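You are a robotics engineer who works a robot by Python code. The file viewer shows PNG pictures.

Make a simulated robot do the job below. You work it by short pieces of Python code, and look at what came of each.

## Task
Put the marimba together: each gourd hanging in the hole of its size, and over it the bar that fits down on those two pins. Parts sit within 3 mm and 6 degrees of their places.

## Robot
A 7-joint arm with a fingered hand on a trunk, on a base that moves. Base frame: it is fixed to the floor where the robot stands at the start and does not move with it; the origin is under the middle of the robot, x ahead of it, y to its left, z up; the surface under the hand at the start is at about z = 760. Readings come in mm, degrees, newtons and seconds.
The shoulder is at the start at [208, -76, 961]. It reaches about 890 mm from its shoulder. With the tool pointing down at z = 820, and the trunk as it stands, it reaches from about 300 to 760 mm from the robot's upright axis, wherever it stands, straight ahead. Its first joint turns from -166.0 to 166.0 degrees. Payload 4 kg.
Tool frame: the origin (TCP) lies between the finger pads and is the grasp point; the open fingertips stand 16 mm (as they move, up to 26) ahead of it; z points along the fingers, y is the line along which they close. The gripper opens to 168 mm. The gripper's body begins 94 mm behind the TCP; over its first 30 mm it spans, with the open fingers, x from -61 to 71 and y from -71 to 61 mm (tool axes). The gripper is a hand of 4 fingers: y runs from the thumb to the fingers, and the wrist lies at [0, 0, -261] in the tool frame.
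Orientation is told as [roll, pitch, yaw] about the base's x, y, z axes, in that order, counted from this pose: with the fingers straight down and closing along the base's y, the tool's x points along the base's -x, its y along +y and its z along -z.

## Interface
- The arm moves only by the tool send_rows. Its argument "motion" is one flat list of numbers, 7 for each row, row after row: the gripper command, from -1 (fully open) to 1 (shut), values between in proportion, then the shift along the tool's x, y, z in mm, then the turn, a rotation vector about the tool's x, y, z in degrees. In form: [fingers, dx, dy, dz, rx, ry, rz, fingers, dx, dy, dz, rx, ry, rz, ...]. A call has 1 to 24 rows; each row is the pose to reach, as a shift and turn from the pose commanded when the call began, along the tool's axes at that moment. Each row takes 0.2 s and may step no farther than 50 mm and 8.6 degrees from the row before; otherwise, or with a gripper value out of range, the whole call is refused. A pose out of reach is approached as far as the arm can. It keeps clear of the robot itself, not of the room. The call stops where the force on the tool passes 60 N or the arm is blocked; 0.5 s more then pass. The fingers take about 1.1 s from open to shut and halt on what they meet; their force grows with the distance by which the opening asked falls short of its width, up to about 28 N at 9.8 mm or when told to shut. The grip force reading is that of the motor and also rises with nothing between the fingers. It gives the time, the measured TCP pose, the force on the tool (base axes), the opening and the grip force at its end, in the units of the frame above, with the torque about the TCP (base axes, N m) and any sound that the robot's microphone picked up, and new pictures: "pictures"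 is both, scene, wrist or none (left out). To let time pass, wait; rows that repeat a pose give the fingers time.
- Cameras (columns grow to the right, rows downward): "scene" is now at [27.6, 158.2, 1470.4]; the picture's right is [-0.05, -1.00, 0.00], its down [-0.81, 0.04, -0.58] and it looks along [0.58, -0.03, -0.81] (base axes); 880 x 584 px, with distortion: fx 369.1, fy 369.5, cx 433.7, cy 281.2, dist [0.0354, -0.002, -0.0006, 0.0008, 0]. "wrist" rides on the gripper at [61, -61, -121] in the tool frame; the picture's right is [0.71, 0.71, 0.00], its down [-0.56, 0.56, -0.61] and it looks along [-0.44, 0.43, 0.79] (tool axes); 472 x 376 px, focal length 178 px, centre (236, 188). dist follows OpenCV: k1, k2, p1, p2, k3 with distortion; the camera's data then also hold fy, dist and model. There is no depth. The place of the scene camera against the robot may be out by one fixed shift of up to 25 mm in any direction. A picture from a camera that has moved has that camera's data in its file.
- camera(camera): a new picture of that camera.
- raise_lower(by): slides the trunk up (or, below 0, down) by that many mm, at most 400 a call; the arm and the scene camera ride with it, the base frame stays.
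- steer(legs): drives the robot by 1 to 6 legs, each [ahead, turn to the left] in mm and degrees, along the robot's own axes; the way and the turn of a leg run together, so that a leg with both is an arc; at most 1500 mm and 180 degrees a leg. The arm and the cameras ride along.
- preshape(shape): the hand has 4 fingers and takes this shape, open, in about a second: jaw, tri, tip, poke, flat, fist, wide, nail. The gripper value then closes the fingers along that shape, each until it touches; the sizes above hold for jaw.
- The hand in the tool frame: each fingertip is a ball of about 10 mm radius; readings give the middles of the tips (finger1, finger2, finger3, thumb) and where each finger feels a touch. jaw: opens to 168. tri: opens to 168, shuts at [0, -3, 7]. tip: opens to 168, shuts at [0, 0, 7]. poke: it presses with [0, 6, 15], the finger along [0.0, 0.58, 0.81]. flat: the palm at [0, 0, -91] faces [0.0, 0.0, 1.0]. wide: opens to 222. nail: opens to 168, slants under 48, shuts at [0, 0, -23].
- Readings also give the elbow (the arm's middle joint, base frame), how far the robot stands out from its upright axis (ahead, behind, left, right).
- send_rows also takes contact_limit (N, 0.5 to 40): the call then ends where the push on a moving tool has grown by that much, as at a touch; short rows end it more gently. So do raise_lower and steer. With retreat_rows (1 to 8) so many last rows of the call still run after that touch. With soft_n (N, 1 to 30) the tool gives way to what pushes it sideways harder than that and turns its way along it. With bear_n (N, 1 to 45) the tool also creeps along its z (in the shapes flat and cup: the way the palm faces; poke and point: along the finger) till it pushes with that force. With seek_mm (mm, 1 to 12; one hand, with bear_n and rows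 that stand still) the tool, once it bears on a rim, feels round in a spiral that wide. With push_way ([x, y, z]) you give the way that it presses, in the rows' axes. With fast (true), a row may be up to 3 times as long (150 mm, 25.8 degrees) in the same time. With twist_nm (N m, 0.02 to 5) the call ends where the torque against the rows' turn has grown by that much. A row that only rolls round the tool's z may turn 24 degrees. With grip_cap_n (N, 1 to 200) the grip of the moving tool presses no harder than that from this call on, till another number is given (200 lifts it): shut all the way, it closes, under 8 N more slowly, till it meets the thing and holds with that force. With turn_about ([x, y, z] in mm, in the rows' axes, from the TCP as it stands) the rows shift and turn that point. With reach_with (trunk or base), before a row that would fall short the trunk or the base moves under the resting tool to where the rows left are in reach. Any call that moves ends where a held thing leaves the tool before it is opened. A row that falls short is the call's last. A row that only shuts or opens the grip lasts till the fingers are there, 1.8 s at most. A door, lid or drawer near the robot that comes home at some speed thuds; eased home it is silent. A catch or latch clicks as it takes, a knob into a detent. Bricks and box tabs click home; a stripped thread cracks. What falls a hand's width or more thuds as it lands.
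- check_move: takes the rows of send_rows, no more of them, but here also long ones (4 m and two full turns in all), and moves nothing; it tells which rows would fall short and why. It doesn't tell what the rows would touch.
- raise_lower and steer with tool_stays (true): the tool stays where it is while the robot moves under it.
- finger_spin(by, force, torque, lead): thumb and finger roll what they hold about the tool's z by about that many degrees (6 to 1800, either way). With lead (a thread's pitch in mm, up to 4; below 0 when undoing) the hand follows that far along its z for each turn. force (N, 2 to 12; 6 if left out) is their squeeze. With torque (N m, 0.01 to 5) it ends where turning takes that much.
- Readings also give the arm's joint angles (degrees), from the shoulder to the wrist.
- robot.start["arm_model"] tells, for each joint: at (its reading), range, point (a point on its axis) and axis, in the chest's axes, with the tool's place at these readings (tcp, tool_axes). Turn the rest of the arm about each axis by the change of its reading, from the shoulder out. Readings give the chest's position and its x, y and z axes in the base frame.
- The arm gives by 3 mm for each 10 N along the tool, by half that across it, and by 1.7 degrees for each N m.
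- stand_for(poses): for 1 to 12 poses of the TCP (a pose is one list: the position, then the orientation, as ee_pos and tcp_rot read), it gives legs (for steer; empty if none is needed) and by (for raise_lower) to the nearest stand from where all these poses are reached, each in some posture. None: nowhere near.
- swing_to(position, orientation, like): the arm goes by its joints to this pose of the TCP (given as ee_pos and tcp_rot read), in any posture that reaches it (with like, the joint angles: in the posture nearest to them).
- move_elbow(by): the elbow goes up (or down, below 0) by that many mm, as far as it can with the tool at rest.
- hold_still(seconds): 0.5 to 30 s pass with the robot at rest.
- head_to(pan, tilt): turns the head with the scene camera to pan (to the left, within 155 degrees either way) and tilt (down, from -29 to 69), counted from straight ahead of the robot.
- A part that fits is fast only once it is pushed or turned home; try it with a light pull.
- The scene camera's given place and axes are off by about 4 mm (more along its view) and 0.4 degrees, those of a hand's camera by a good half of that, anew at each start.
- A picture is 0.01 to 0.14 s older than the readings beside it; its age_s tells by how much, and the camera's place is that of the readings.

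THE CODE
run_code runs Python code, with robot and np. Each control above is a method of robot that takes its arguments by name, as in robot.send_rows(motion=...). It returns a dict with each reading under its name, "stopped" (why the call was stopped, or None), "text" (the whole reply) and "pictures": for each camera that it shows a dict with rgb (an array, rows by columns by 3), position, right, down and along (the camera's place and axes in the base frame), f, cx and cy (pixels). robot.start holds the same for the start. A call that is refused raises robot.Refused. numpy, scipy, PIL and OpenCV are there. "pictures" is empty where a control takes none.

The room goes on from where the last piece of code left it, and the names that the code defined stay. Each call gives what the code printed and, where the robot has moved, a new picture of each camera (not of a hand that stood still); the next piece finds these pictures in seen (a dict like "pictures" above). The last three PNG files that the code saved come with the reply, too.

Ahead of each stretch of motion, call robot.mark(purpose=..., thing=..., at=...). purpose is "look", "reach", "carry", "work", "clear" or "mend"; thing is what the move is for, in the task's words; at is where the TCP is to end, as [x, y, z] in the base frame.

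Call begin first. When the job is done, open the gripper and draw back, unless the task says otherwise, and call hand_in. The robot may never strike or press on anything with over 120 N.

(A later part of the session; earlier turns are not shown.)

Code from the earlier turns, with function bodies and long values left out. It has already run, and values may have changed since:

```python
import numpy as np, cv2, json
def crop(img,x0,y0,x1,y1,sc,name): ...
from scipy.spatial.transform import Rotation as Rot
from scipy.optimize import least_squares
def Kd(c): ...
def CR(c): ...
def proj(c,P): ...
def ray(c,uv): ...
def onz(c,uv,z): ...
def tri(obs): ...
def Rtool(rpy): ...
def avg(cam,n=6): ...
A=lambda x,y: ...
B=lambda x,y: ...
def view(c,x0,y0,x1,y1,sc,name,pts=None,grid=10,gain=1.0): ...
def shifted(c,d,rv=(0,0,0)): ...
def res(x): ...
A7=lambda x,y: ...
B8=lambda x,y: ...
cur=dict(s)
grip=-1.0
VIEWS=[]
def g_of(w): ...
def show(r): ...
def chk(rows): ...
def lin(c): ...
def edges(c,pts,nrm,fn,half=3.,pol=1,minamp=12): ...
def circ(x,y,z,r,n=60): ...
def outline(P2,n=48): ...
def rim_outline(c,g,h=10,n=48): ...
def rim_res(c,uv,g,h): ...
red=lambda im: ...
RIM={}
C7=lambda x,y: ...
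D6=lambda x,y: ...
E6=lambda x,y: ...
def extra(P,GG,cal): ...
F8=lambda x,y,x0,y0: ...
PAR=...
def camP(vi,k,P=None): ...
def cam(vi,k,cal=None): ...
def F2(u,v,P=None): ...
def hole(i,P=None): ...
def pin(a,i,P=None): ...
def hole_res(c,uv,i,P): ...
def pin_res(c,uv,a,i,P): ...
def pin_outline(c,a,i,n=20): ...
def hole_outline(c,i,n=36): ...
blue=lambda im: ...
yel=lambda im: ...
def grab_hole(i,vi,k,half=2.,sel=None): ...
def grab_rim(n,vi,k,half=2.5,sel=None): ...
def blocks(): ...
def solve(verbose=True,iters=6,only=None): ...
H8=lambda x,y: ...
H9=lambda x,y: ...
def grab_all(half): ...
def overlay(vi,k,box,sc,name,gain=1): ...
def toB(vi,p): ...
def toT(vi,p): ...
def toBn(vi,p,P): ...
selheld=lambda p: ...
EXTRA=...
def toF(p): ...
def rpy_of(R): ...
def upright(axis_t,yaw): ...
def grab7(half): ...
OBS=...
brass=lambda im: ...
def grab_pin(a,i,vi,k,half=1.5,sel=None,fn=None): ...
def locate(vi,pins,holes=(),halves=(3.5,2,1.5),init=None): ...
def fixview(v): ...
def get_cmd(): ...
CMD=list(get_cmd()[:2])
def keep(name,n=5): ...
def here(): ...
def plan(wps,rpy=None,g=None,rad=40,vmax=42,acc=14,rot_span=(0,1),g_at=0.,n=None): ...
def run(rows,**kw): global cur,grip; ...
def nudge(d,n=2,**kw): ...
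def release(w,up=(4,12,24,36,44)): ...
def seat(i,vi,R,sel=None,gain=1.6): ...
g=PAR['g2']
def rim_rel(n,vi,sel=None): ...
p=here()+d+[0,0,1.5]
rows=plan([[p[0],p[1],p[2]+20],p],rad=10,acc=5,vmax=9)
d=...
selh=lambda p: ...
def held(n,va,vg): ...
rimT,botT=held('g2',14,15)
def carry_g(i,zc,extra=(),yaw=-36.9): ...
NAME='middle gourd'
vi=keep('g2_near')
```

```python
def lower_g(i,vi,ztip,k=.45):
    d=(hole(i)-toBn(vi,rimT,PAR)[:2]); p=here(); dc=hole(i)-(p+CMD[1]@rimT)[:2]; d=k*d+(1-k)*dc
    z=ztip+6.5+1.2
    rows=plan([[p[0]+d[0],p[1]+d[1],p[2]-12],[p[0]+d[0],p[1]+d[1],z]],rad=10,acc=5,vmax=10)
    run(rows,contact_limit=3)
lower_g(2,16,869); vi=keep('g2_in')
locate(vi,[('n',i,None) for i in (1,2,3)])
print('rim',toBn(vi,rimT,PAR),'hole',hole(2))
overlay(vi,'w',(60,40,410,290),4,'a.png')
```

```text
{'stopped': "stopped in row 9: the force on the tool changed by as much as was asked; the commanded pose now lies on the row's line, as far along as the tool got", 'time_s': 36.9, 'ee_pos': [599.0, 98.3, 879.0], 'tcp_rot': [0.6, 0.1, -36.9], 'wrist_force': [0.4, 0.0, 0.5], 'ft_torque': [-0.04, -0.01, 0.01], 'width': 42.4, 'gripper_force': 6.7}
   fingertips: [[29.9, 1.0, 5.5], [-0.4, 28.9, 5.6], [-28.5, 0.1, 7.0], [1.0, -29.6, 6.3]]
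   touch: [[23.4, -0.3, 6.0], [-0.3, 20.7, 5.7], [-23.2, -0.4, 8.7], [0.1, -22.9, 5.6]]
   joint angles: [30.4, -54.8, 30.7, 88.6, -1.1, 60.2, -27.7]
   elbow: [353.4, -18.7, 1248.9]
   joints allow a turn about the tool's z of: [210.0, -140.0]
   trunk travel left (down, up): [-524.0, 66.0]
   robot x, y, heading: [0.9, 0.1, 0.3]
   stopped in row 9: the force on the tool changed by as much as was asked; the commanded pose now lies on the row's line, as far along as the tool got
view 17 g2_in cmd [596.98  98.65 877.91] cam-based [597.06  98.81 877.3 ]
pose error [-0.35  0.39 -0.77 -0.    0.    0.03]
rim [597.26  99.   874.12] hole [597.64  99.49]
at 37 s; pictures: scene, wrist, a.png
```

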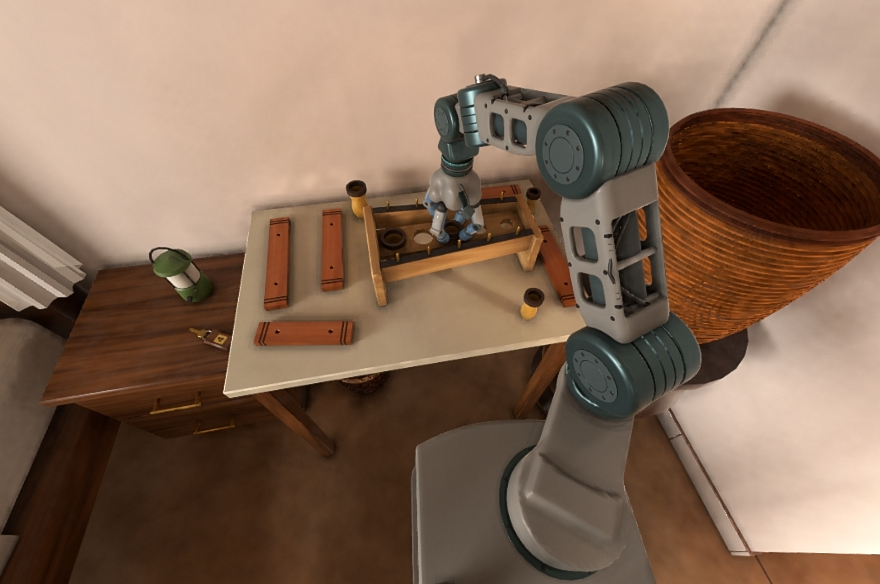

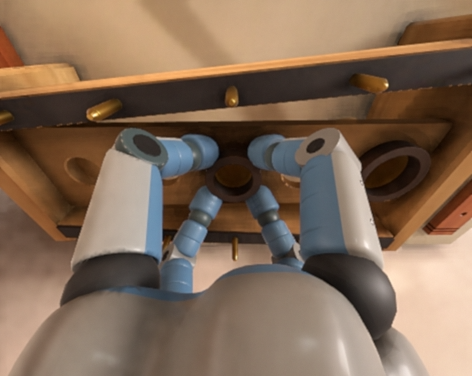

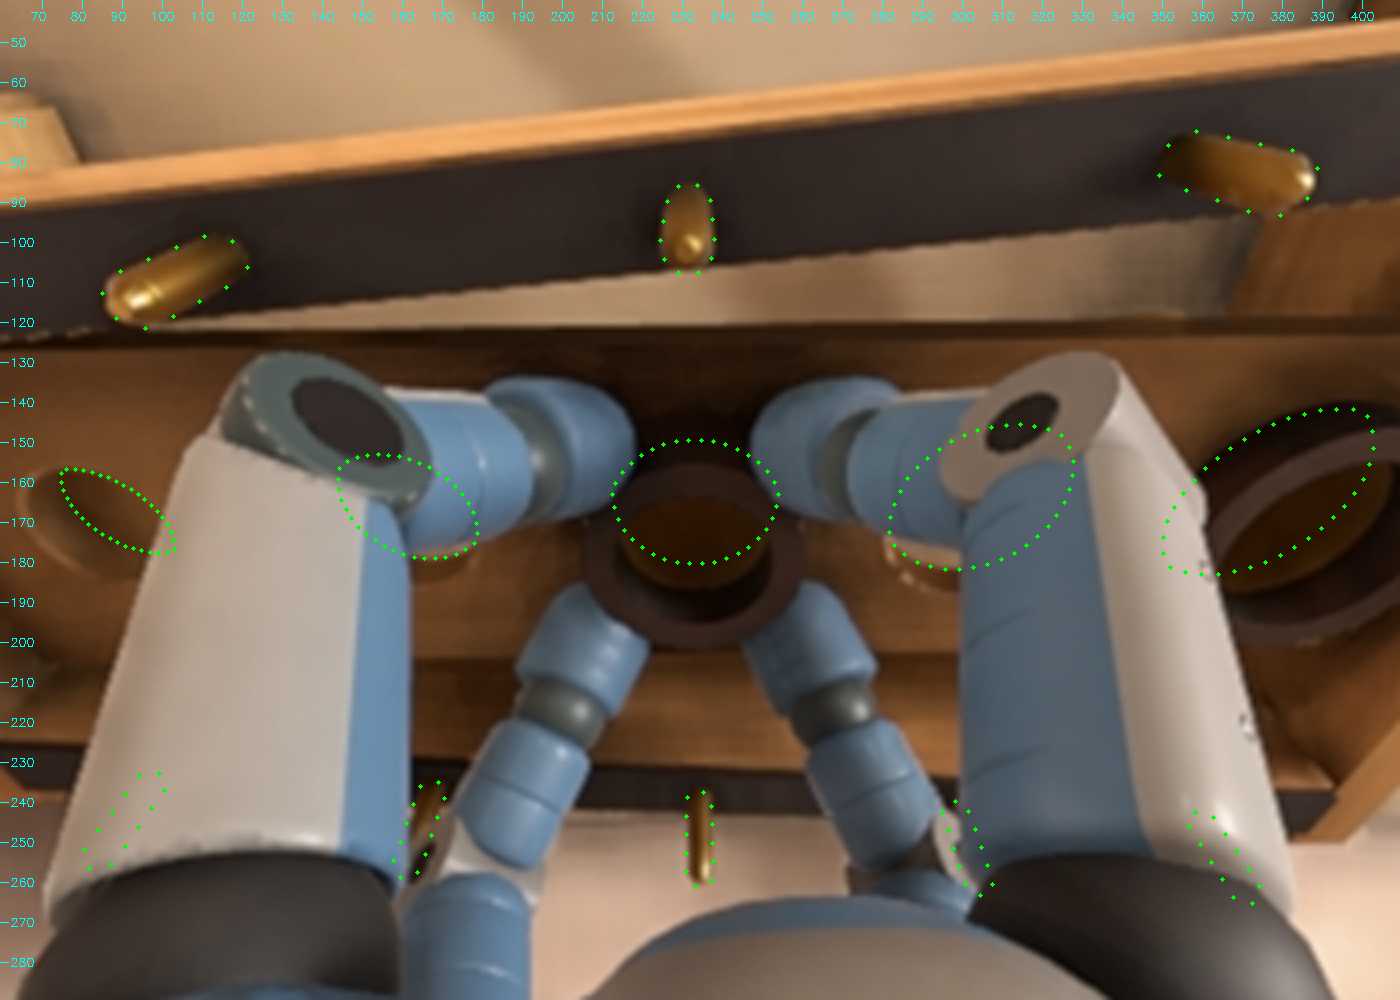

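```python
robot.mark(purpose='clear',thing='middle gourd',at=[597,99,935])
g=g_of(53); R=CMD[1]
run([[g,*(R.T@[0,0,1.5]),0,0,0]]*3+[[g,*(R.T@[0,0,d]),0,0,0] for d in (6,16,32,48,57)]); vi=keep('g2_done')
locate(vi,[('n',i,None) for i in range(5)],[(1,lambda p:p[:,1]<126)])
EXTRA+=[(None,['fz','v17w'],lambda P,C:np.array([(toBn(17,[0,0,16.8],P)[2]-P['fz'][0])/.6]),1)]
for vv in (16,17,18):
    for i in range(5):
        c=cam(vv,'w'); p,_=pin_outline(c,'f',i); m=p.mean(0)
        if (vv,i) in [(16,1),(16,3),(17,2),(18,2)]: grab_pin('f',i,vv,'w',1.5,sel=lambda p:p[:,1]<m[1]-2)
del PAR['g1c']; EXTRA[1]=(None,['cw'],lambda P,C:np.zeros(1),1)
for k in [k for k in RIM if k[0]=='g1c']: del RIM[k]
def held_constraint(name,vi,xy,R,sel):
    PAR[name]=np.r_[toBn(vi,[*xy,1],PAR),R]; grab_rim(name,vi,'w',3,sel=sel)
    EXTRA.append((None,[name,f'v{vi}w'],lambda P,C:np.r_[(P[name][:2]-toBn(vi,[*xy,0],P)[:2])/.5,(P[name][3]-R)/.25],1))
held_constraint('c1',6,[.35,1.15],27.4,selheld); held_constraint('c2',16,[.5,-1.1],22.5,selh)
solve()
seat(2,18,22.4,sel=lambda p:(np.abs(p[:,0]-233)<17))
overlay(18,'w',(60,20,410,250),4,'b.png')
```

```text
{'stopped': None, 'time_s': 38.9, 'ee_pos': [597.9, 99.1, 936.2], 'tcp_rot': [0.8, 0.2, -37.0], 'wrist_force': [-0.7, 0.5, 0.4], 'ft_torque': [0.03, 0.0, 0.01], 'width': 53.7, 'gripper_force': 0.0}
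   fingertips: [[36.3, 0.4, 7.2], [-0.2, 35.3, 5.5], [-35.6, 0.3, 6.8], [0.1, -36.2, 5.8]]
   joint angles: [28.4, -52.1, 25.6, 84.3, -1.9, 69.5, -27.5]
   elbow: [338.4, -20.8, 1262.4]
   joints allow a turn about the tool's z of: [210.0, -140.0]
   trunk travel left (down, up): [-524.0, 66.0]
   robot x, y, heading: [0.9, 0.1, 0.3]
view 18 g2_done cmd [596.98  98.65 934.91] cam-based [597.1   99.69 935.37]
pose error [-0.18 -0.15 -0.77 -0.   -0.03 -0.07]
c1 [ 586.74  230.37 1032.8    27.33] +- [0.6 0.6 1.3 0.2]
c2 [596.15 101.08 955.76  22.53] +- [0.6 0.5 1.3 0.2]
cs [-6.9  15.5   9.03 -0.23 -0.12 -0.11] +- [1.8 2.1 2.1 0.1 0.2 0.1]
cw [ 0.63  2.66  2.   -0.09 -0.05  0.19] +- [0.6 0.6 0.8 0.1 0.1 0.1]
fr [597.12  99.24   8.21  65.98] +- [0.8 0.5 0.1 0.2]
fz [859.9   10.33 886.09 905.92   3.16] +- [0.7 0.5 0.8 0.7 0. ]
g1 [401.03 120.12 864.19  27.42] +- [0.9 0.6 1.4 0.2]
g1b [427.62  99.35 864.19  27.45] +- [1.1 0.6 1.4 0.3]
g2 [405.63  34.8  847.74  22.58] +- [0.9 0.6 1.2 0.2]
g3 [429.47 -60.01 840.26  20.08] +- [1.  0.9 1.2 0.2]
g4 [771.77 327.06 854.29  24.43] +- [4.  1.8 3.4 0.4]
g5 [ 752.81 -129.27  832.46   17.12] +- [2.  1.9 1.9 0.3]
hr [24.8  22.23 19.65 17.07 14.48] +- [0.2 0.2 0.2 0.2 0.3]
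p_barFront_l [409.62 481.3  776.39] +- [1.4 1.9 1.8]
p_barFront_r [404.29 369.52 776.42] +- [1.3 1.6 1.8]
p_barL2_far [720.5  400.09 776.37] +- [2.1 1.7 1.8]
p_barL2_near [576.74 385.13 776.37] +- [1.2 1.2 1.8]
p_barL_near [536.32 507.93 776.35] +- [1.8 2.1 1.8]
p_barR_near [ 499.78 -164.15  776.4 ] +- [1.7 1.4 1.8]
p_endbot_near [467.51 269.12 766.89] +- [2.6 2.1 4.4]
p_endtop_far [676.95 301.16 871.28] +- [6.2 2.5 6.2]
p_endtop_near [467.6  269.31 882.5 ] +- [2.2 1.7 3.3]
p_tablecorner [802.86 629.17 751.81] +- [8.8 6.5 8.5]
rh [12.61] +- [0.4]
sp [155.22 144.17 133.19 122.24 111.22] +- [0.5 0.5 0.4 0.4 0.5]
{('n1top', 1, 'w'): 0.8, ('n3top', 6, 'w'): 0.7, ('n4top', 6, 'w'): 0.6, ('n5top', 6, 'w'): 0.7, ('rim', 'g5', 6, 'w'): 0.7, ('pin', 'f', 0, 8, 'w'): 0.9, ('tips',): 1.3}
seat 2 offset [-0.22 -0.59] rms 0.23563057837613655 mean 0.5191333699001781 26
at 39 s; pictures: scene, wrist, a.png, b.png
```

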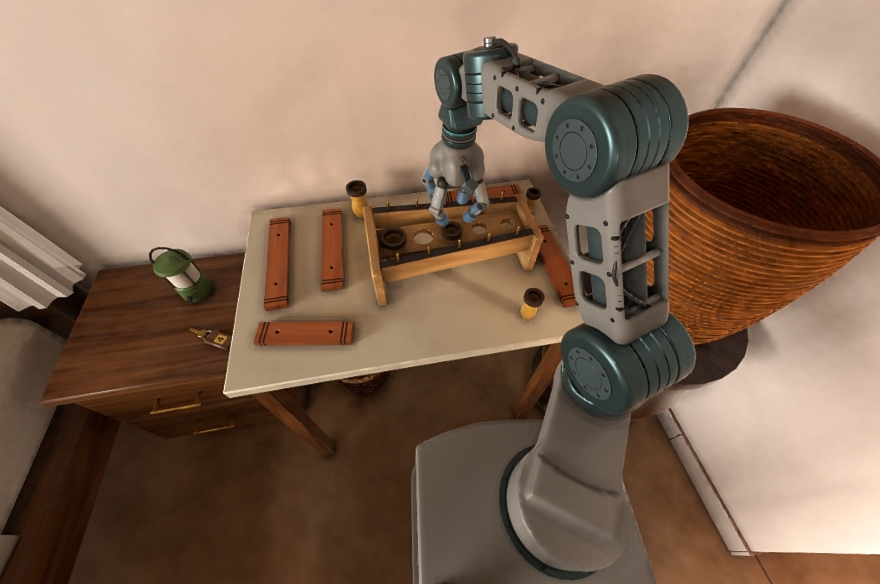

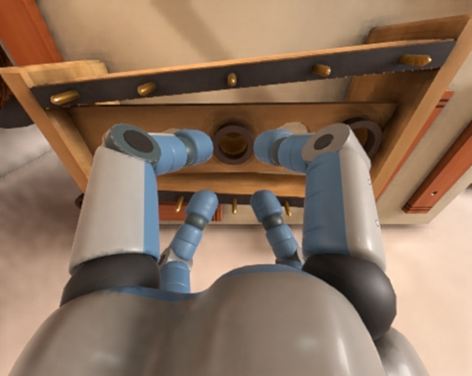

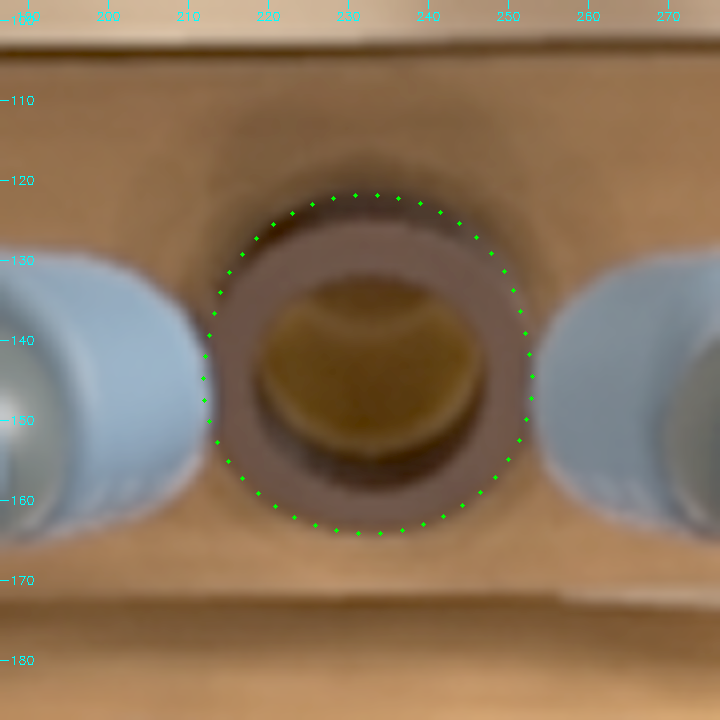

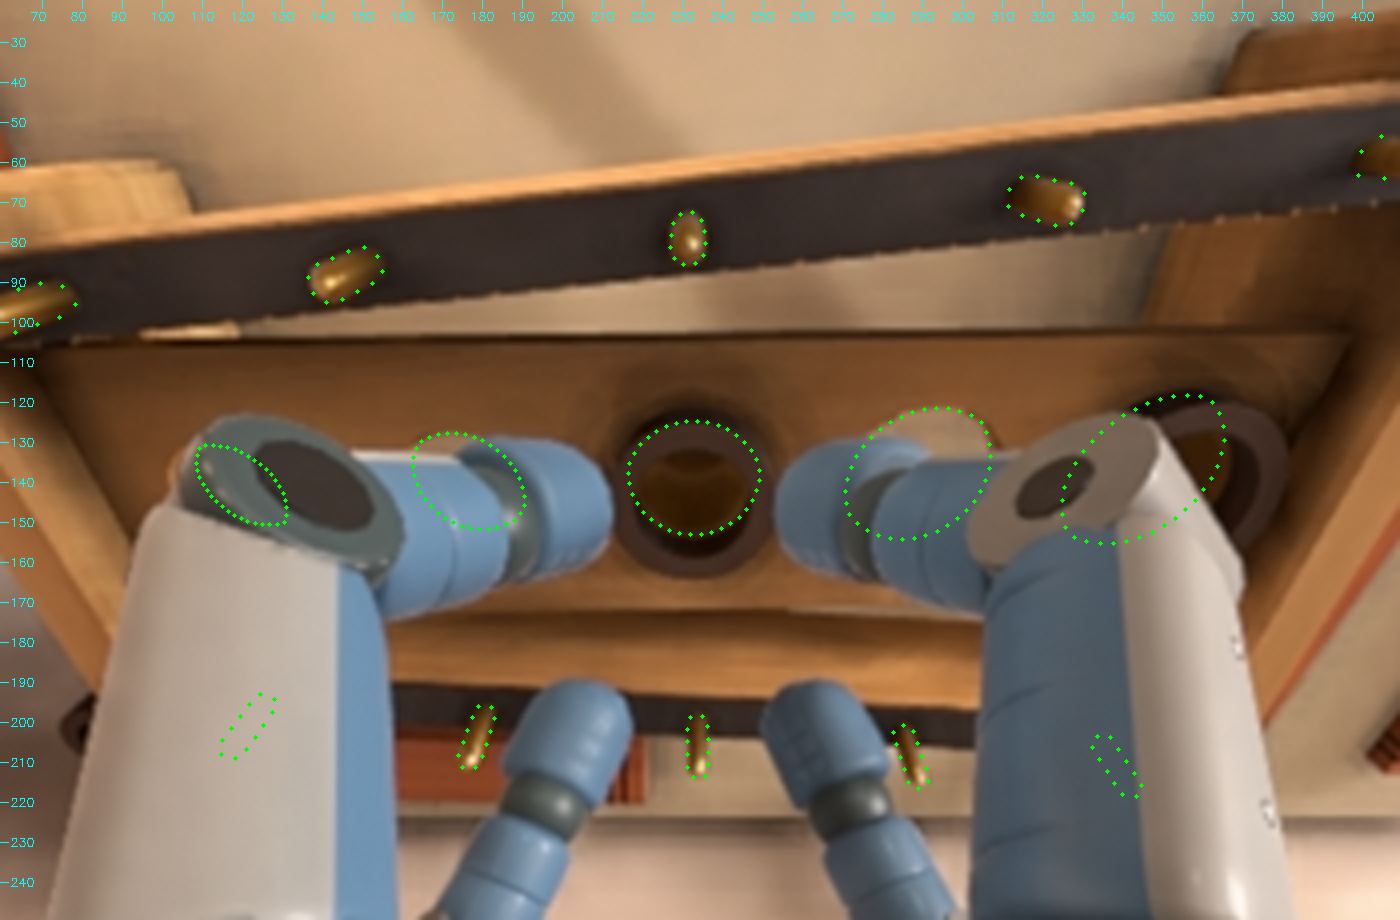

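```python
def pick_g(n,via,w,yaw=-37,rot_span=(0,1),g_at=0.):
    g=PAR[n]
    robot.mark(purpose='reach',thing=NAME,at=[float(g[0]),float(g[1]),float(g[2]+1)])
    rows=plan([*via,[g[0],g[1],g[2]+38]],rpy=[0,0,yaw],g=g_of(w),rad=45,acc=11,vmax=40,rot_span=rot_span,g_at=g_at); print(len(rows)); chk(rows)
    run(rows); return keep(n+'_hi')
def take_g(n,vi,tol=2):
    d=rim_rel(n,vi); print(d)
    p=here()+d+[0,0,1.0]
    rows=plan([[p[0],p[1],p[2]+20],p],rad=10,acc=5,vmax=9); run(rows,contact_limit=2.5)
    if cur['stopped']: return None
    va=keep(n+'_at'); d=rim_rel(n,va); print(d)
    view(cam(va,'w'),170,100,300,230,6,'a.png',pts=rim_outline(cam(va,'w'),PAR[n],PAR['rh'][0])[0])
    if np.linalg.norm(d[:2])>tol: return None
    run([[1,0,0,0,0,0,0]],grip_cap_n=7); vg=keep(n+'_grip')
    view(cam(vg,'w'),170,100,300,230,6,'b.png',pts=rim_outline(cam(vg,'w'),PAR[n],PAR['rh'][0])[0])
    return va,vg
NAME='second smallest gourd'
g=PAR['g3']
vi=pick_g('g3',[[590,92,955],[g[0]+8,g[1]+8,950]],80,g_at=.05)
res_=take_g('g3',vi); print(res_)
```

```text
10
every row is in reach
fingertips at the last pose, as now bent (base frame): [[401.0, -38.0, 871.0], [450.0, -32.0, 872.0], [458.0, -81.0, 871.0], [408.0, -88.0, 872.0]]
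{'stopped': None, 'time_s': 41.3, 'ee_pos': [429.1, -58.8, 877.8], 'tcp_rot': [0.0, -0.1, -36.9], 'wrist_force': [-1.3, 0.5, 0.1], 'ft_torque': [0.0, -0.01, 0.0], 'width': 80.9, 'gripper_force': 0.1}
   fingertips: [[50.1, -0.7, 7.2], [-0.1, 48.8, 5.4], [-49.8, 0.0, 6.8], [-0.2, -49.5, 6.2]]
   joint angles: [52.3, -67.5, 0.7, 130.8, 0.1, 48.6, -37.9]
   elbow: [197.7, -120.0, 1303.3]
   joints allow a turn about the tool's z of: [220.0, -130.0]
   trunk travel left (down, up): [-524.0, 66.0]
   robot x, y, heading: [0.9, 0.1, 0.3]
view 19 g3_hi cmd [429.47 -60.01 878.26] cam-based [429.41 -57.92 877.65]
g3 fit [429.69 -59.61 840.26  19.96] rms 0.09452260490370018 48 model [429.47 -60.01 840.26  20.08]
[  0.28  -1.69 -37.39]
{'stopped': None, 'time_s': 43.2, 'ee_pos': [430.7, -61.5, 843.2], 'tcp_rot': [-0.2, 0.0, -37.1], 'wrist_force': [-0.8, -0.5, 0.8], 'ft_torque': [-0.04, 0.01, -0.01], 'width': 80.9, 'gripper_force': 0.1}
   fingertips: [[50.1, -0.7, 7.2], [-0.1, 48.8, 5.4], [-49.8, 0.0, 6.8], [-0.2, -49.5, 6.2]]
   joint angles: [52.1, -66.8, 6.3, 133.3, 0.1, 40.5, -38.4]
   elbow: [225.3, -115.5, 1297.3]
   joints allow a turn about the tool's z of: [220.0, -130.0]
   trunk travel left (down, up): [-524.0, 66.0]
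   robot x, y, heading: [0.9, 0.1, 0.3]
view 20 g3_at cmd [429.75 -61.7  841.87] cam-based [430.71 -61.9  841.1 ]
g3 fit [430.07 -61.45 840.26  20.07] rms 0.09321601628393826 48 model [429.47 -60.01 840.26  20.08]
[-0.64  0.44 -0.84]
{'stopped': None, 'time_s': 45.5, 'ee_pos': [430.6, -61.5, 843.4], 'tcp_rot': [-0.1, 0.0, -37.1], 'wrist_force': [0.7, -0.1, 0.3], 'ft_torque': [0.01, -0.05, 0.02], 'width': 38.2, 'gripper_force': 6.0}
   mean force: [0.03, -0.09, 0.13]
   fingertips: [[29.7, -0.5, 6.9], [-0.2, 28.6, 6.1], [-25.0, 0.2, 6.2], [0.0, -27.7, 6.1]]
   touch: [[23.2, 0.6, 6.3], [0.5, 19.4, 6.2], [-17.9, -2.5, 6.2], [1.0, -20.4, 6.3]]
   joint angles: [52.1, -66.8, 6.2, 133.3, 0.1, 40.5, -38.4]
   elbow: [225.3, -115.5, 1297.3]
   joints allow a turn about the tool's z of: [220.0, -130.0]
   trunk travel left (down, up): [-524.0, 66.0]
   robot x, y, heading: [0.9, 0.1, 0.3]
view 21 g3_grip cmd [429.75 -61.7  841.87] cam-based [430.6  -61.88 841.26]
(20, 21)
at 45 s; pictures: scene, wrist, a.png, b.png
```

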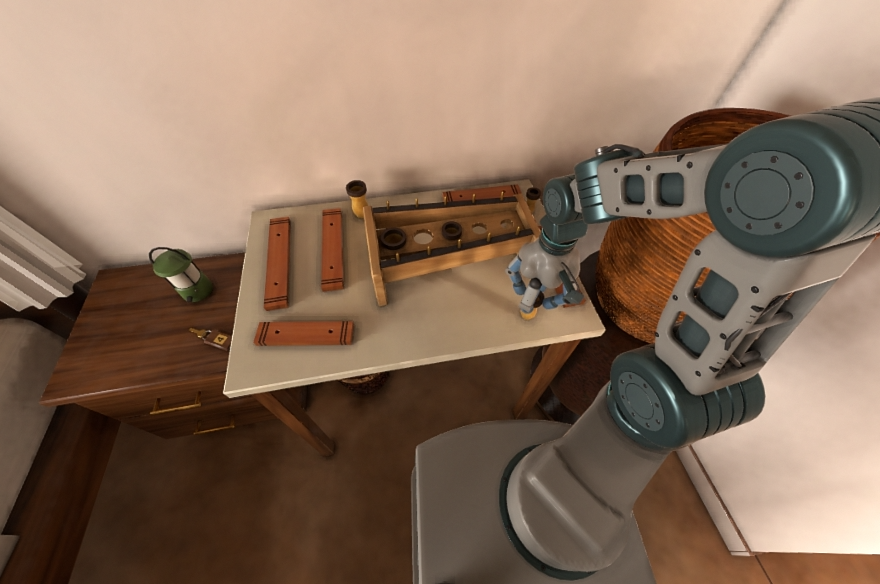

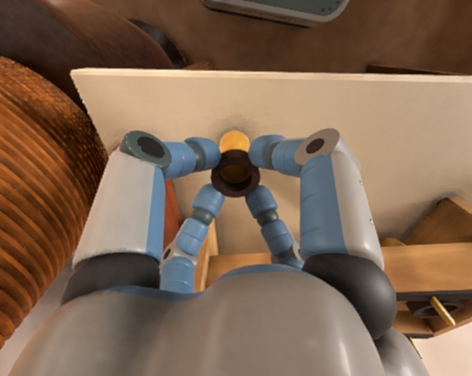

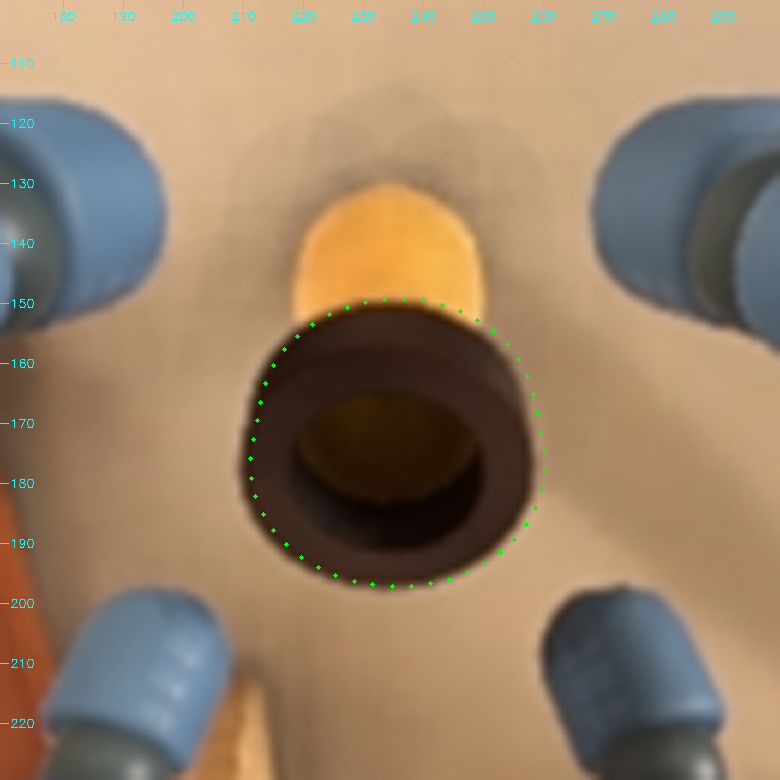

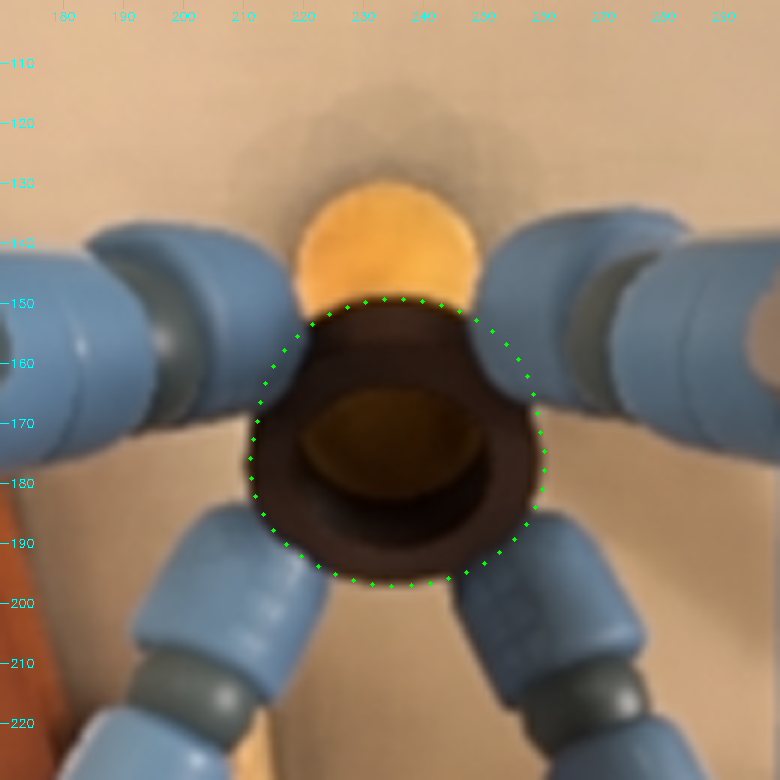

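```python
def held(n,va,vg,sel):
    d0=rim_rel(n,va); PAR['tmp']=PAR[n].copy(); d1=rim_rel('tmp',vg,sel); del RIM[('tmp',vg,'w')]; del PAR['tmp']
    R=Rtool(VIEWS[vg]['rpy']); rimT=R.T@d1; botT=R.T@np.r_[d0[:2],d0[2]-(PAR[n][2]-760.5)]
    print('rimT',rimT,'botT',botT); return rimT,botT
selh3=lambda p:((p[:,1]<154)&(np.abs(p[:,0]-234)<10))|((p[:,1]>170)&(p[:,1]<181))|((p[:,1]>190)&(np.abs(p[:,0]-235)<8))
rimT,botT=held('g3',20,21,selh3)
run(carry_g(3,1012)); vi=keep('g3_near')
locate(vi,[('n',i,None) for i in range(1,5)],[(3,lambda p:p[:,1]<128)])
print('rim',toBn(vi,rimT,PAR),'bot',toBn(vi,botT,PAR),'hole',hole(3))
overlay(vi,'w',(60,20,410,230),4,'a.png')
```

```text
g3 fit [430.07 -61.45 840.26  20.07] rms 0.09321601628393826 48 model [429.47 -60.01 840.26  20.08]
tmp fit [429.21 -60.7  840.26  20.15] rms 0.12709735452592205 18 model [429.47 -60.01 840.26  20.08]
rimT [1.82 0.1  1.  ] botT [ 0.75 -0.02 80.6 ]
15
every row is in reach
fingertips at the last pose, as now bent (base frame): [[584.0, 51.0, 944.0], [625.0, 55.0, 944.0], [628.0, 18.0, 943.0], [591.0, 11.0, 943.0]]
{'stopped': None, 'time_s': 48.9, 'ee_pos': [606.7, 32.6, 950.5], 'tcp_rot': [0.2, 0.7, -36.9], 'wrist_force': [0.2, 0.6, -0.7], 'ft_torque': [0.0, -0.01, 0.0], 'width': 39.2, 'gripper_force': 6.8}
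   fingertips: [[30.5, -0.8, 5.9], [0.7, 26.9, 5.8], [-25.4, 0.8, 7.0], [-0.3, -26.2, 6.2]]
   touch: [[23.0, 1.6, 6.1], [0.8, 20.4, 5.9], [-17.6, -1.8, 7.1], [1.0, -19.6, 6.0]]
   joint angles: [33.3, -49.4, 24.9, 82.5, -2.2, 72.8, -34.8]
   elbow: [334.2, -50.7, 1263.8]
   joints allow a turn about the tool's z of: [220.0, -140.0]
   trunk travel left (down, up): [-524.0, 66.0]
   robot x, y, heading: [0.9, 0.1, 0.3]
view 22 g3_near cmd [607.95  32.76 949.5 ] cam-based [605.47  32.66 951.01]
pose error [ 0.1   0.34 -1.46  0.   -0.05  0.08]
rim [604.34  34.2  948.56] bot [604.6   34.28 868.96] hole [606.54  33.94]
at 49 s; pictures: scene, wrist, a.png
```

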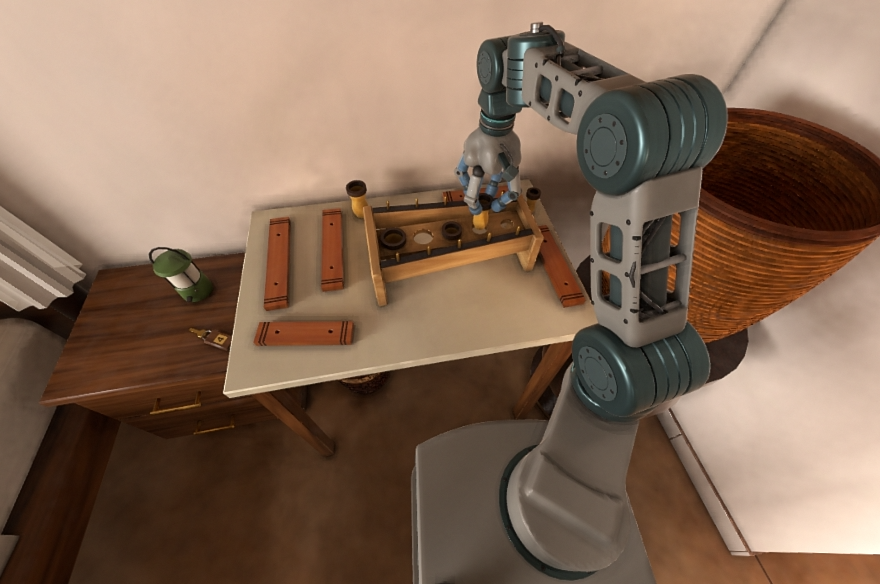

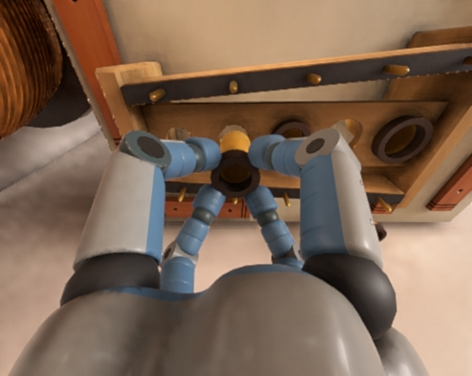

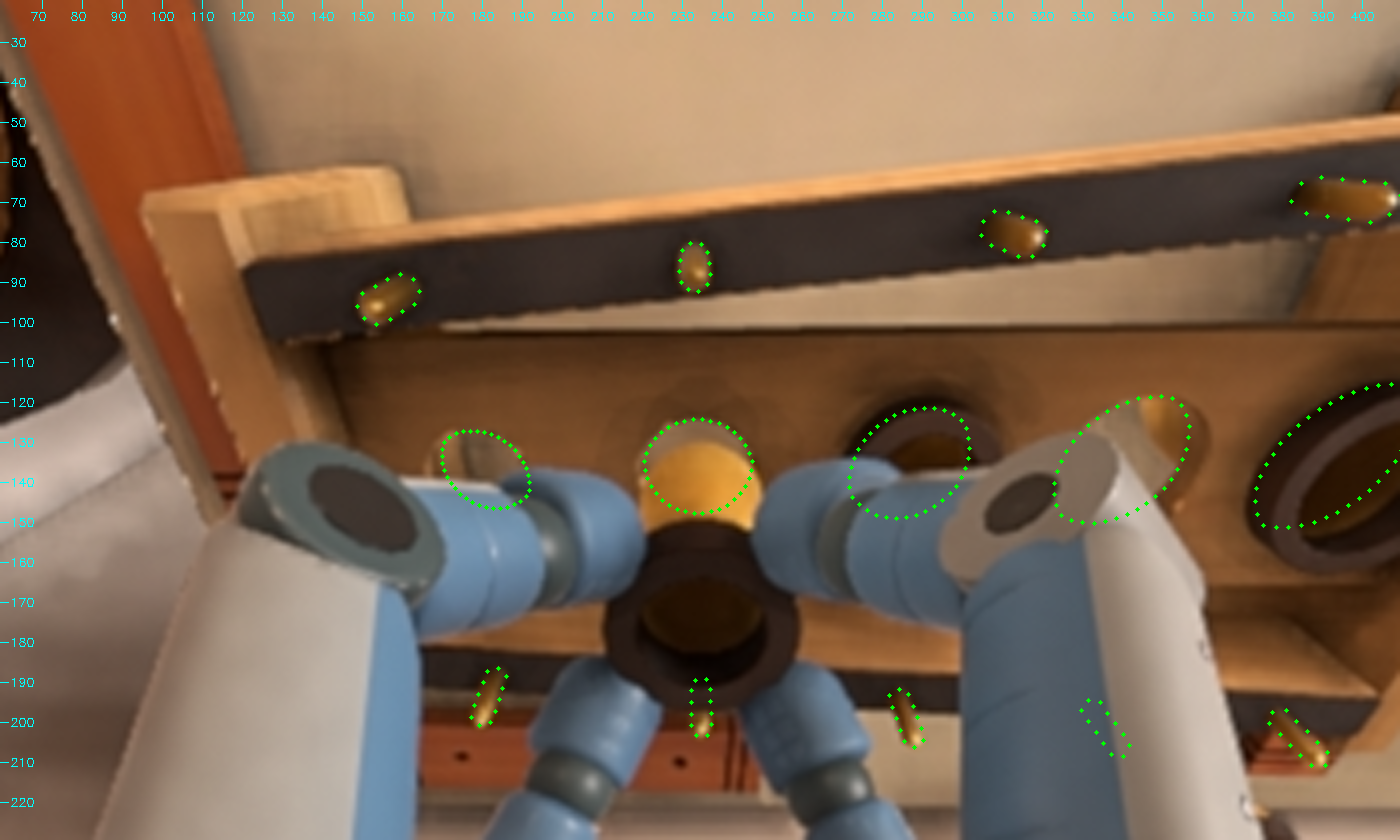

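```python
Q4=lambda x,y,x0=60,y0=20:((x+.5)/4-.5+x0,(y+.5)/4-.5+y0)
OBS+=[('barB_r',22,'w',Q4(461,757),.5),('barB_l',22,'w',Q4(680,762),.5),('barB_l',6,'s',(460.2,196.9),.5),('barB_r',0,'s',A7(1148,151),1.)]
lower_g(3,22,870.6); vi=keep('g3_in')
locate(vi,[('n',i,None) for i in (2,3,4)])
e=toBn(vi,rimT,PAR); print('rim',e,'hole',hole(3))
def let_go(w,top=935):
    p=here(); robot.mark(purpose='clear',thing=NAME,at=[float(p[0]),float(p[1]),float(top)])
    g=g_of(w); R=CMD[1]; H=top-p[2]
    run([[g,0,0,0,0,0,0]]+[[g,*(R.T@[0,0,d*H]),0,0,0] for d in (.08,.26,.55,.84,1)])
if np.linalg.norm(e[:2]-hole(3))<1.5 and e[2]<882:
    let_go(48); vi=keep('g3_done')
    locate(vi,[('n',i,None) for i in range(1,5)])
    seat(3,vi,19.9,sel=lambda p:(np.abs(p[:,0]-233)<15))
overlay(vi,'w',(60,20,410,250),4,'b.png')
```

```text
{'stopped': None, 'time_s': 52.2, 'ee_pos': [609.5, 33.1, 879.2], 'tcp_rot': [0.1, 0.6, -37.0], 'wrist_force': [-0.7, -0.8, 0.0], 'ft_torque': [0.01, 0.0, -0.03], 'width': 39.2, 'gripper_force': 7.3}
   fingertips: [[29.8, -0.2, 6.7], [0.7, 26.9, 5.8], [-24.7, -0.1, 5.8], [-0.3, -26.2, 6.2]]
   touch: [[22.7, 0.7, 5.4], [0.6, 20.0, 6.7], [-17.8, -1.1, 5.9], [0.8, -20.4, 6.3]]
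   joint angles: [34.5, -51.0, 30.5, 88.6, -1.3, 61.1, -35.3]
   elbow: [355.7, -47.1, 1250.5]
   joints allow a turn about the tool's z of: [210.0, -140.0]
   trunk travel left (down, up): [-524.0, 66.0]
   robot x, y, heading: [0.9, 0.1, 0.3]
view 23 g3_in cmd [608.94  32.64 878.3 ] cam-based [609.55  33.81 878.08]
pose error [-1.18 -0.35 -0.27 -0.03  0.03  0.  ]
rim [606.87  34.54 876.83] hole [606.54  33.94]
{'stopped': None, 'time_s': 54.4, 'ee_pos': [607.9, 33.4, 935.4], 'tcp_rot': [0.2, 0.6, -37.0], 'wrist_force': [0.8, -0.2, 0.3], 'ft_torque': [0.02, 0.0, -0.03], 'width': 47.0, 'gripper_force': 0.0}
   fingertips: [[33.7, -0.6, 6.9], [-0.2, 32.6, 7.1], [-33.2, 0.2, 6.6], [0.2, -33.0, 6.8]]
   joint angles: [34.8, -51.4, 26.7, 82.8, -2.0, 70.7, -34.5]
   elbow: [337.8, -50.6, 1258.5]
   joints allow a turn about the tool's z of: [220.0, -140.0]
   trunk travel left (down, up): [-524.0, 66.0]
   robot x, y, heading: [0.9, 0.1, 0.3]
view 24 g3_done cmd [608.94  32.64 935.  ] cam-based [608.95  34.27 934.79]
pose error [-1.11 -0.2  -0.17 -0.02  0.04  0.  ]
seat 3 offset [ 0.93 -0.23] rms 0.44209514511077513 mean 0.7449023946879505 28
at 54 s; pictures: scene, wrist, a.png, b.png
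```

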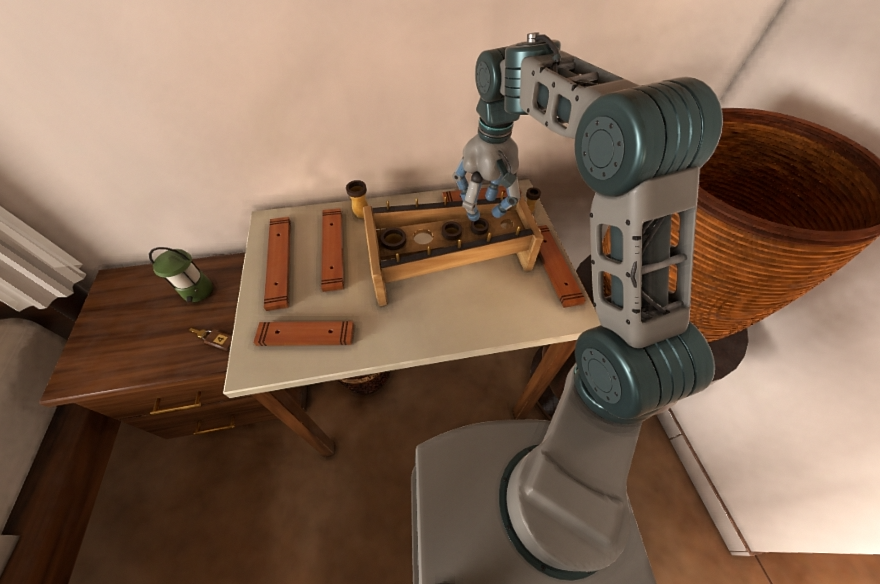

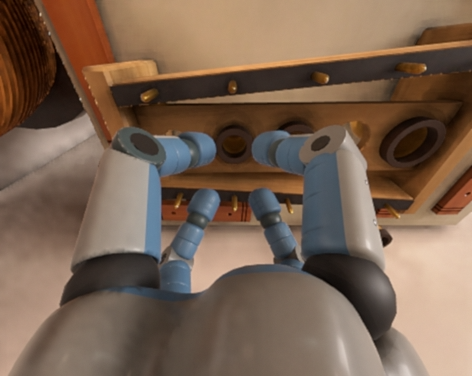

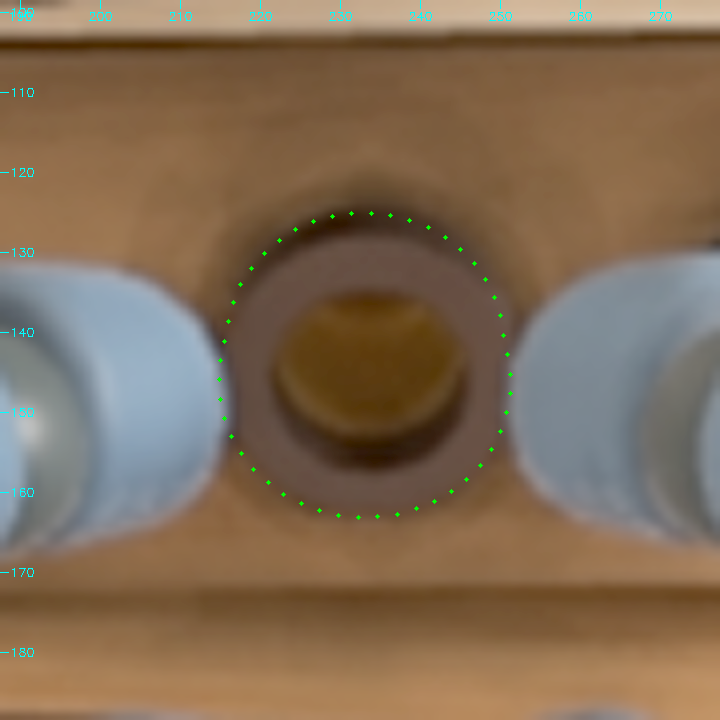

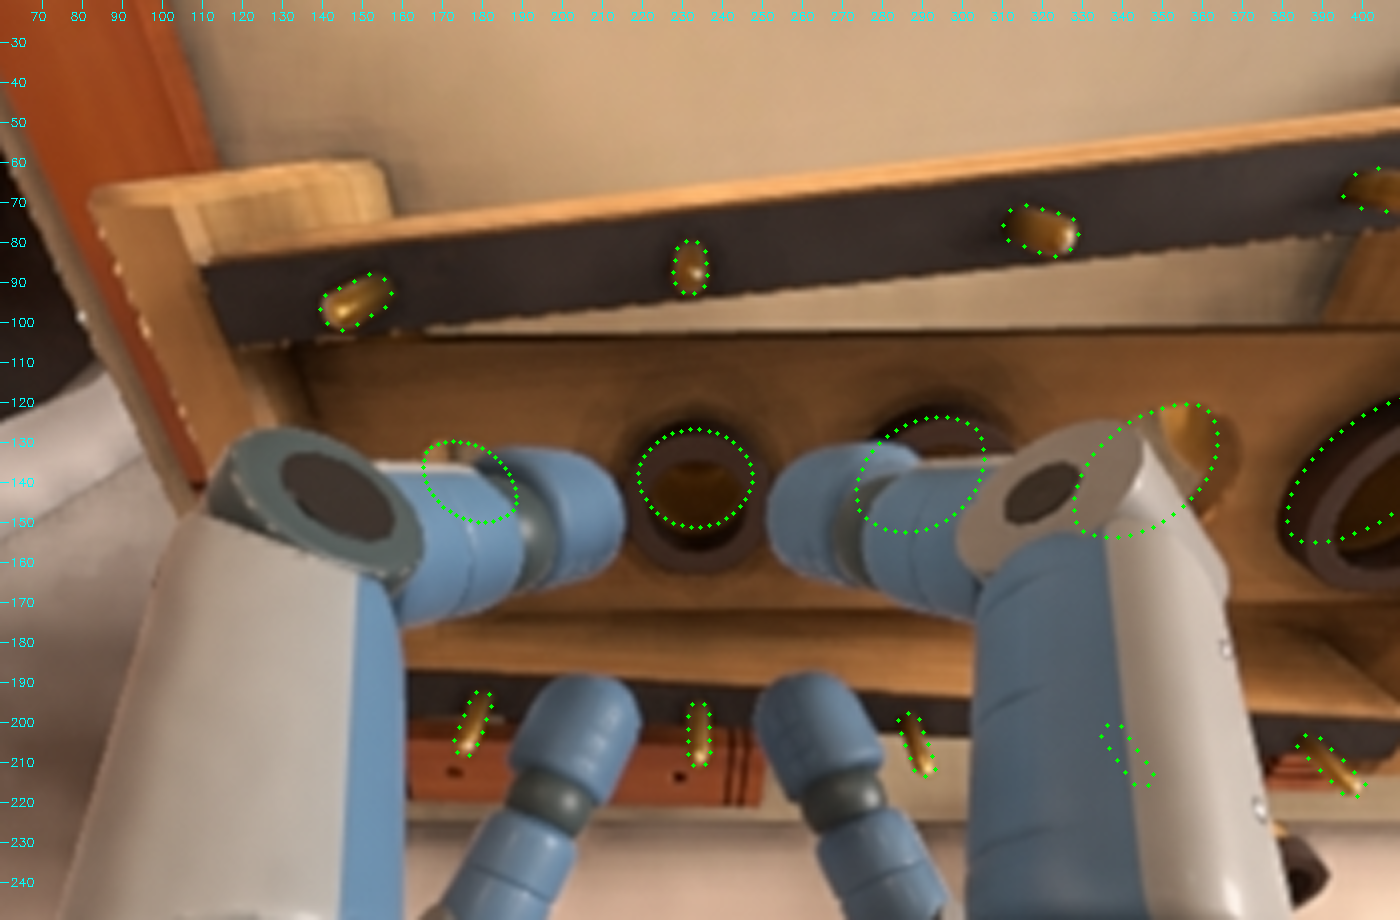

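```python
OBS+=[('barB_r',24,'w',Q4(454,772),.5),('barB_l',24,'w',Q4(680,777),.5)]
for vv,ii in [(22,(0,2,4)),(24,(0,2,3,4))]:
    for i in ii:
        m=pin_outline(cam(vv,'w'),'f',i)[0].mean(0); grab_pin('f',i,vv,'w',1.5,sel=lambda p:p[:,1]<m[1]-2)
solve(False); print(PAR['p_barB_l'],PAR['p_barB_r'],np.linalg.norm(PAR['p_barB_l']-PAR['p_barB_r']),PAR['sp'])
print('base corner',tri([(cam(0,'w'),(271,60)),(cam(1,'w'),(256,32.5)),(cam(4,'w'),(237,13))]), tri([(cam(0,'w'),(271,60)),(cam(1,'w'),(256,32.5))]))
print('base front',onz(cam(1,'w'),[(256,32),(160,15),(148,3)],300))
print('torso',onz(cam(0,'s'),[(417,447),(450,431),(480,422),(520,420)],875))
print('leg',onz(cam(0,'s'),[(513,416),(519,418)],0),onz(cam(1,'s'),[(551,344),(578,340)],740))
print('table edge',onz(cam(13,'w'),[(20,77),(236,82),(470,87)],760))
def reach_test(dx,dy=0):
    out=[]
    for nm,p,yaw in [('g5',[753,-129,960],-37),('g4',[772,327,1020],-37),('g4lo',[772,327,855],-37),('barB',[815,-18,778],-130),('barBhi',[815,-18,960],-130),('L1',[612,519,778],-37),('L1hi',[612,519,950],-37)]:
        q=np.array(p)-[dx,dy,0]; rv=Rot.from_matrix(CMD[1].T@Rtool([0,0,yaw])).as_rotvec(degrees=True)
        t=robot.check_move(motion=[grip,*map(float,CMD[1].T@(q-CMD[0])),*map(float,rv)])['text'].split('\n')[0]
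        out.append((nm,t[:110]))
    return out
for dx in (80,100,120): 
    print(dx)
    for o in reach_test(dx): print('   ',o)
```

```text
[811.52  51.57 776.15] [823.09 -72.24 776.16] 124.35244712604663 [155.3  144.25 133.24 122.26 111.31]
base corner (array([288.57, 138.16, 689.53]), [array([-8.6,  5.7]), array([-1.8,  2.3]), array([  2.3, -38. ])]) (array([284.73, 128.15, 824.01]), [array([-2.7,  4.8]), array([ -0.6, -10.2])])
base front [[ 258.26  169.88  300.  ]
 [ 258.6  -154.21  300.  ]
 [ 235.09 -188.97  300.  ]]
torso [[144.95 189.41 875.  ]
 [165.06 137.48 875.  ]
 [175.95  89.12 875.  ]
 [175.81  25.6  875.  ]]
leg [[ 416.48 -164.47    0.  ]
 [ 407.9  -186.28    0.  ]] [[ 366.38 -106.36  740.  ]
 [ 373.   -167.78  740.  ]]
table edge [[ 381.85 -219.53  760.  ]
 [ 352.05   29.68  760.  ]
 [ 318.38  307.65  760.  ]]
80
    ('g5', 'every row is in reach')
    ('g4', "would fall short: row 1 (row 1: the arm can't take that pose from this posture; short by 61.0 mm and 0.0 degre")
    ('g4lo', 'every row is in reach')
    ('barB', 'every row is in reach')
    ('barBhi', 'every row is in reach')
    ('L1', 'every row is in reach')
    ('L1hi', "would fall short: row 1 (row 1: the arm can't take that pose from this posture; short by 13.0 mm and 0.0 degre")
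100
    ('g5', 'every row is in reach')
    ('g4', "would fall short: row 1 (row 1: the arm can't take that pose from this posture; short by 39.0 mm and 0.0 degre")
    ('g4lo', 'every row is in reach')
    ('barB', 'every row is in reach')
    ('barBhi', 'every row is in reach')
    ('L1', 'every row is in reach')
    ('L1hi', 'every row is in reach')
120
    ('g5', 'every row is in reach')
    ('g4', "would fall short: row 1 (row 1: the arm can't take that pose from this posture; short by 17.0 mm and 0.0 degre")
    ('g4lo', 'every row is in reach')
    ('barB', 'every row is in reach')
    ('barBhi', 'every row is in reach')
    ('L1', 'every row is in reach')
    ('L1hi', 'every row is in reach')
at 54 s; pictures: scene, wrist
```

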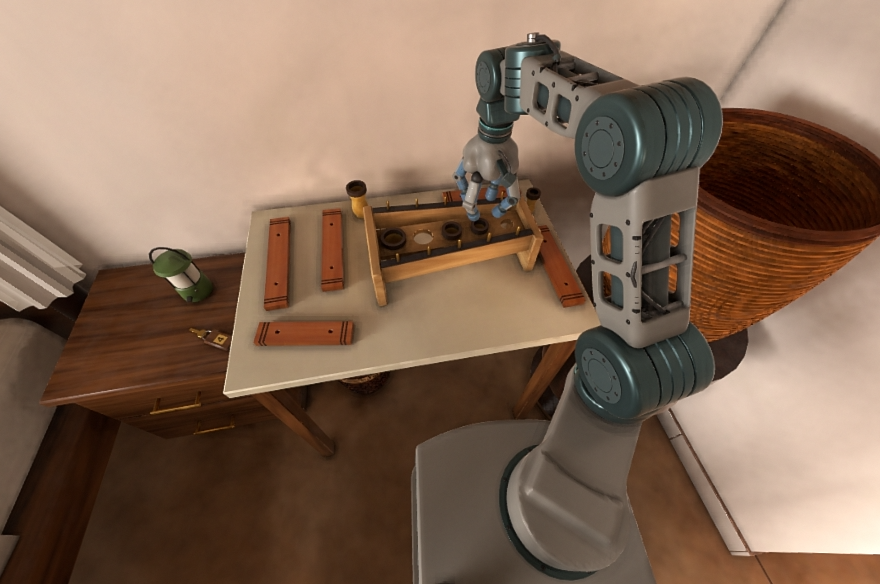

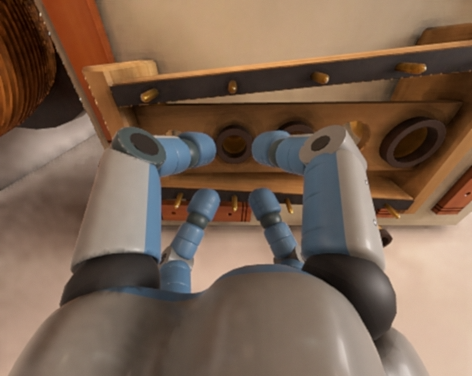

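```python
NAME='smallest gourd'
robot.mark(purpose='reach',thing=NAME,at=[753,-129,833])
cur=robot.raise_lower(by=50); show(cur)
cur=robot.steer(legs=[[110,0]]); show(cur)
CMD[:]=get_cmd()[:2]; print(CMD[0],rpy_of(CMD[1]))
vi=keep('driven')
overlay(vi,'w',(0,0,472,300),3,'a.png'); overlay(vi,'s',(300,180,600,380),5,'b.png')
```

```text
{'stopped': None, 'time_s': 55.6, 'ee_pos': [607.4, 33.8, 984.2], 'tcp_rot': [0.1, 0.7, -37.0], 'wrist_force': [-0.2, -0.1, -0.2], 'ft_torque': [0.0, -0.02, 0.02], 'width': 47.0, 'gripper_force': 0.1}
   fingertips: [[33.7, -0.6, 6.9], [-0.2, 32.6, 7.1], [-33.2, 0.2, 6.6], [0.2, -33.0, 6.8]]
   joint angles: [35.4, -52.1, 27.2, 82.1, -2.0, 70.9, -34.4]
   elbow: [341.8, -52.1, 1306.2]
   trunk travel left (down, up): [-574.0, 16.0]
   robot x, y, heading: [0.9, 0.1, 0.3]
{'stopped': None, 'time_s': 56.9, 'ee_pos': [716.0, 36.1, 985.7], 'tcp_rot': [0.2, 0.6, -36.9], 'wrist_force': [0.6, -0.4, -0.1], 'ft_torque': [0.0, -0.02, 0.02], 'width': 47.0, 'gripper_force': 0.0}
   fingertips: [[33.7, -0.6, 6.9], [-0.2, 32.6, 7.1], [-33.2, 0.2, 6.6], [0.2, -33.0, 6.8]]
   joint angles: [35.3, -52.0, 27.2, 82.0, -2.1, 71.0, -34.4]
   elbow: [449.2, -50.8, 1307.9]
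   trunk travel left (down, up): [-574.0, 16.0]
   robot x, y, heading: [106.8, -1.4, 0.0]
[717.41  35.61 986.29] [  0.23   0.63 -36.85]
view 25 driven cmd [717.41  35.61 986.29] cam-based [716.06  35.34 985.72]
at 57 s; pictures: scene, wrist, a.png, b.png
```

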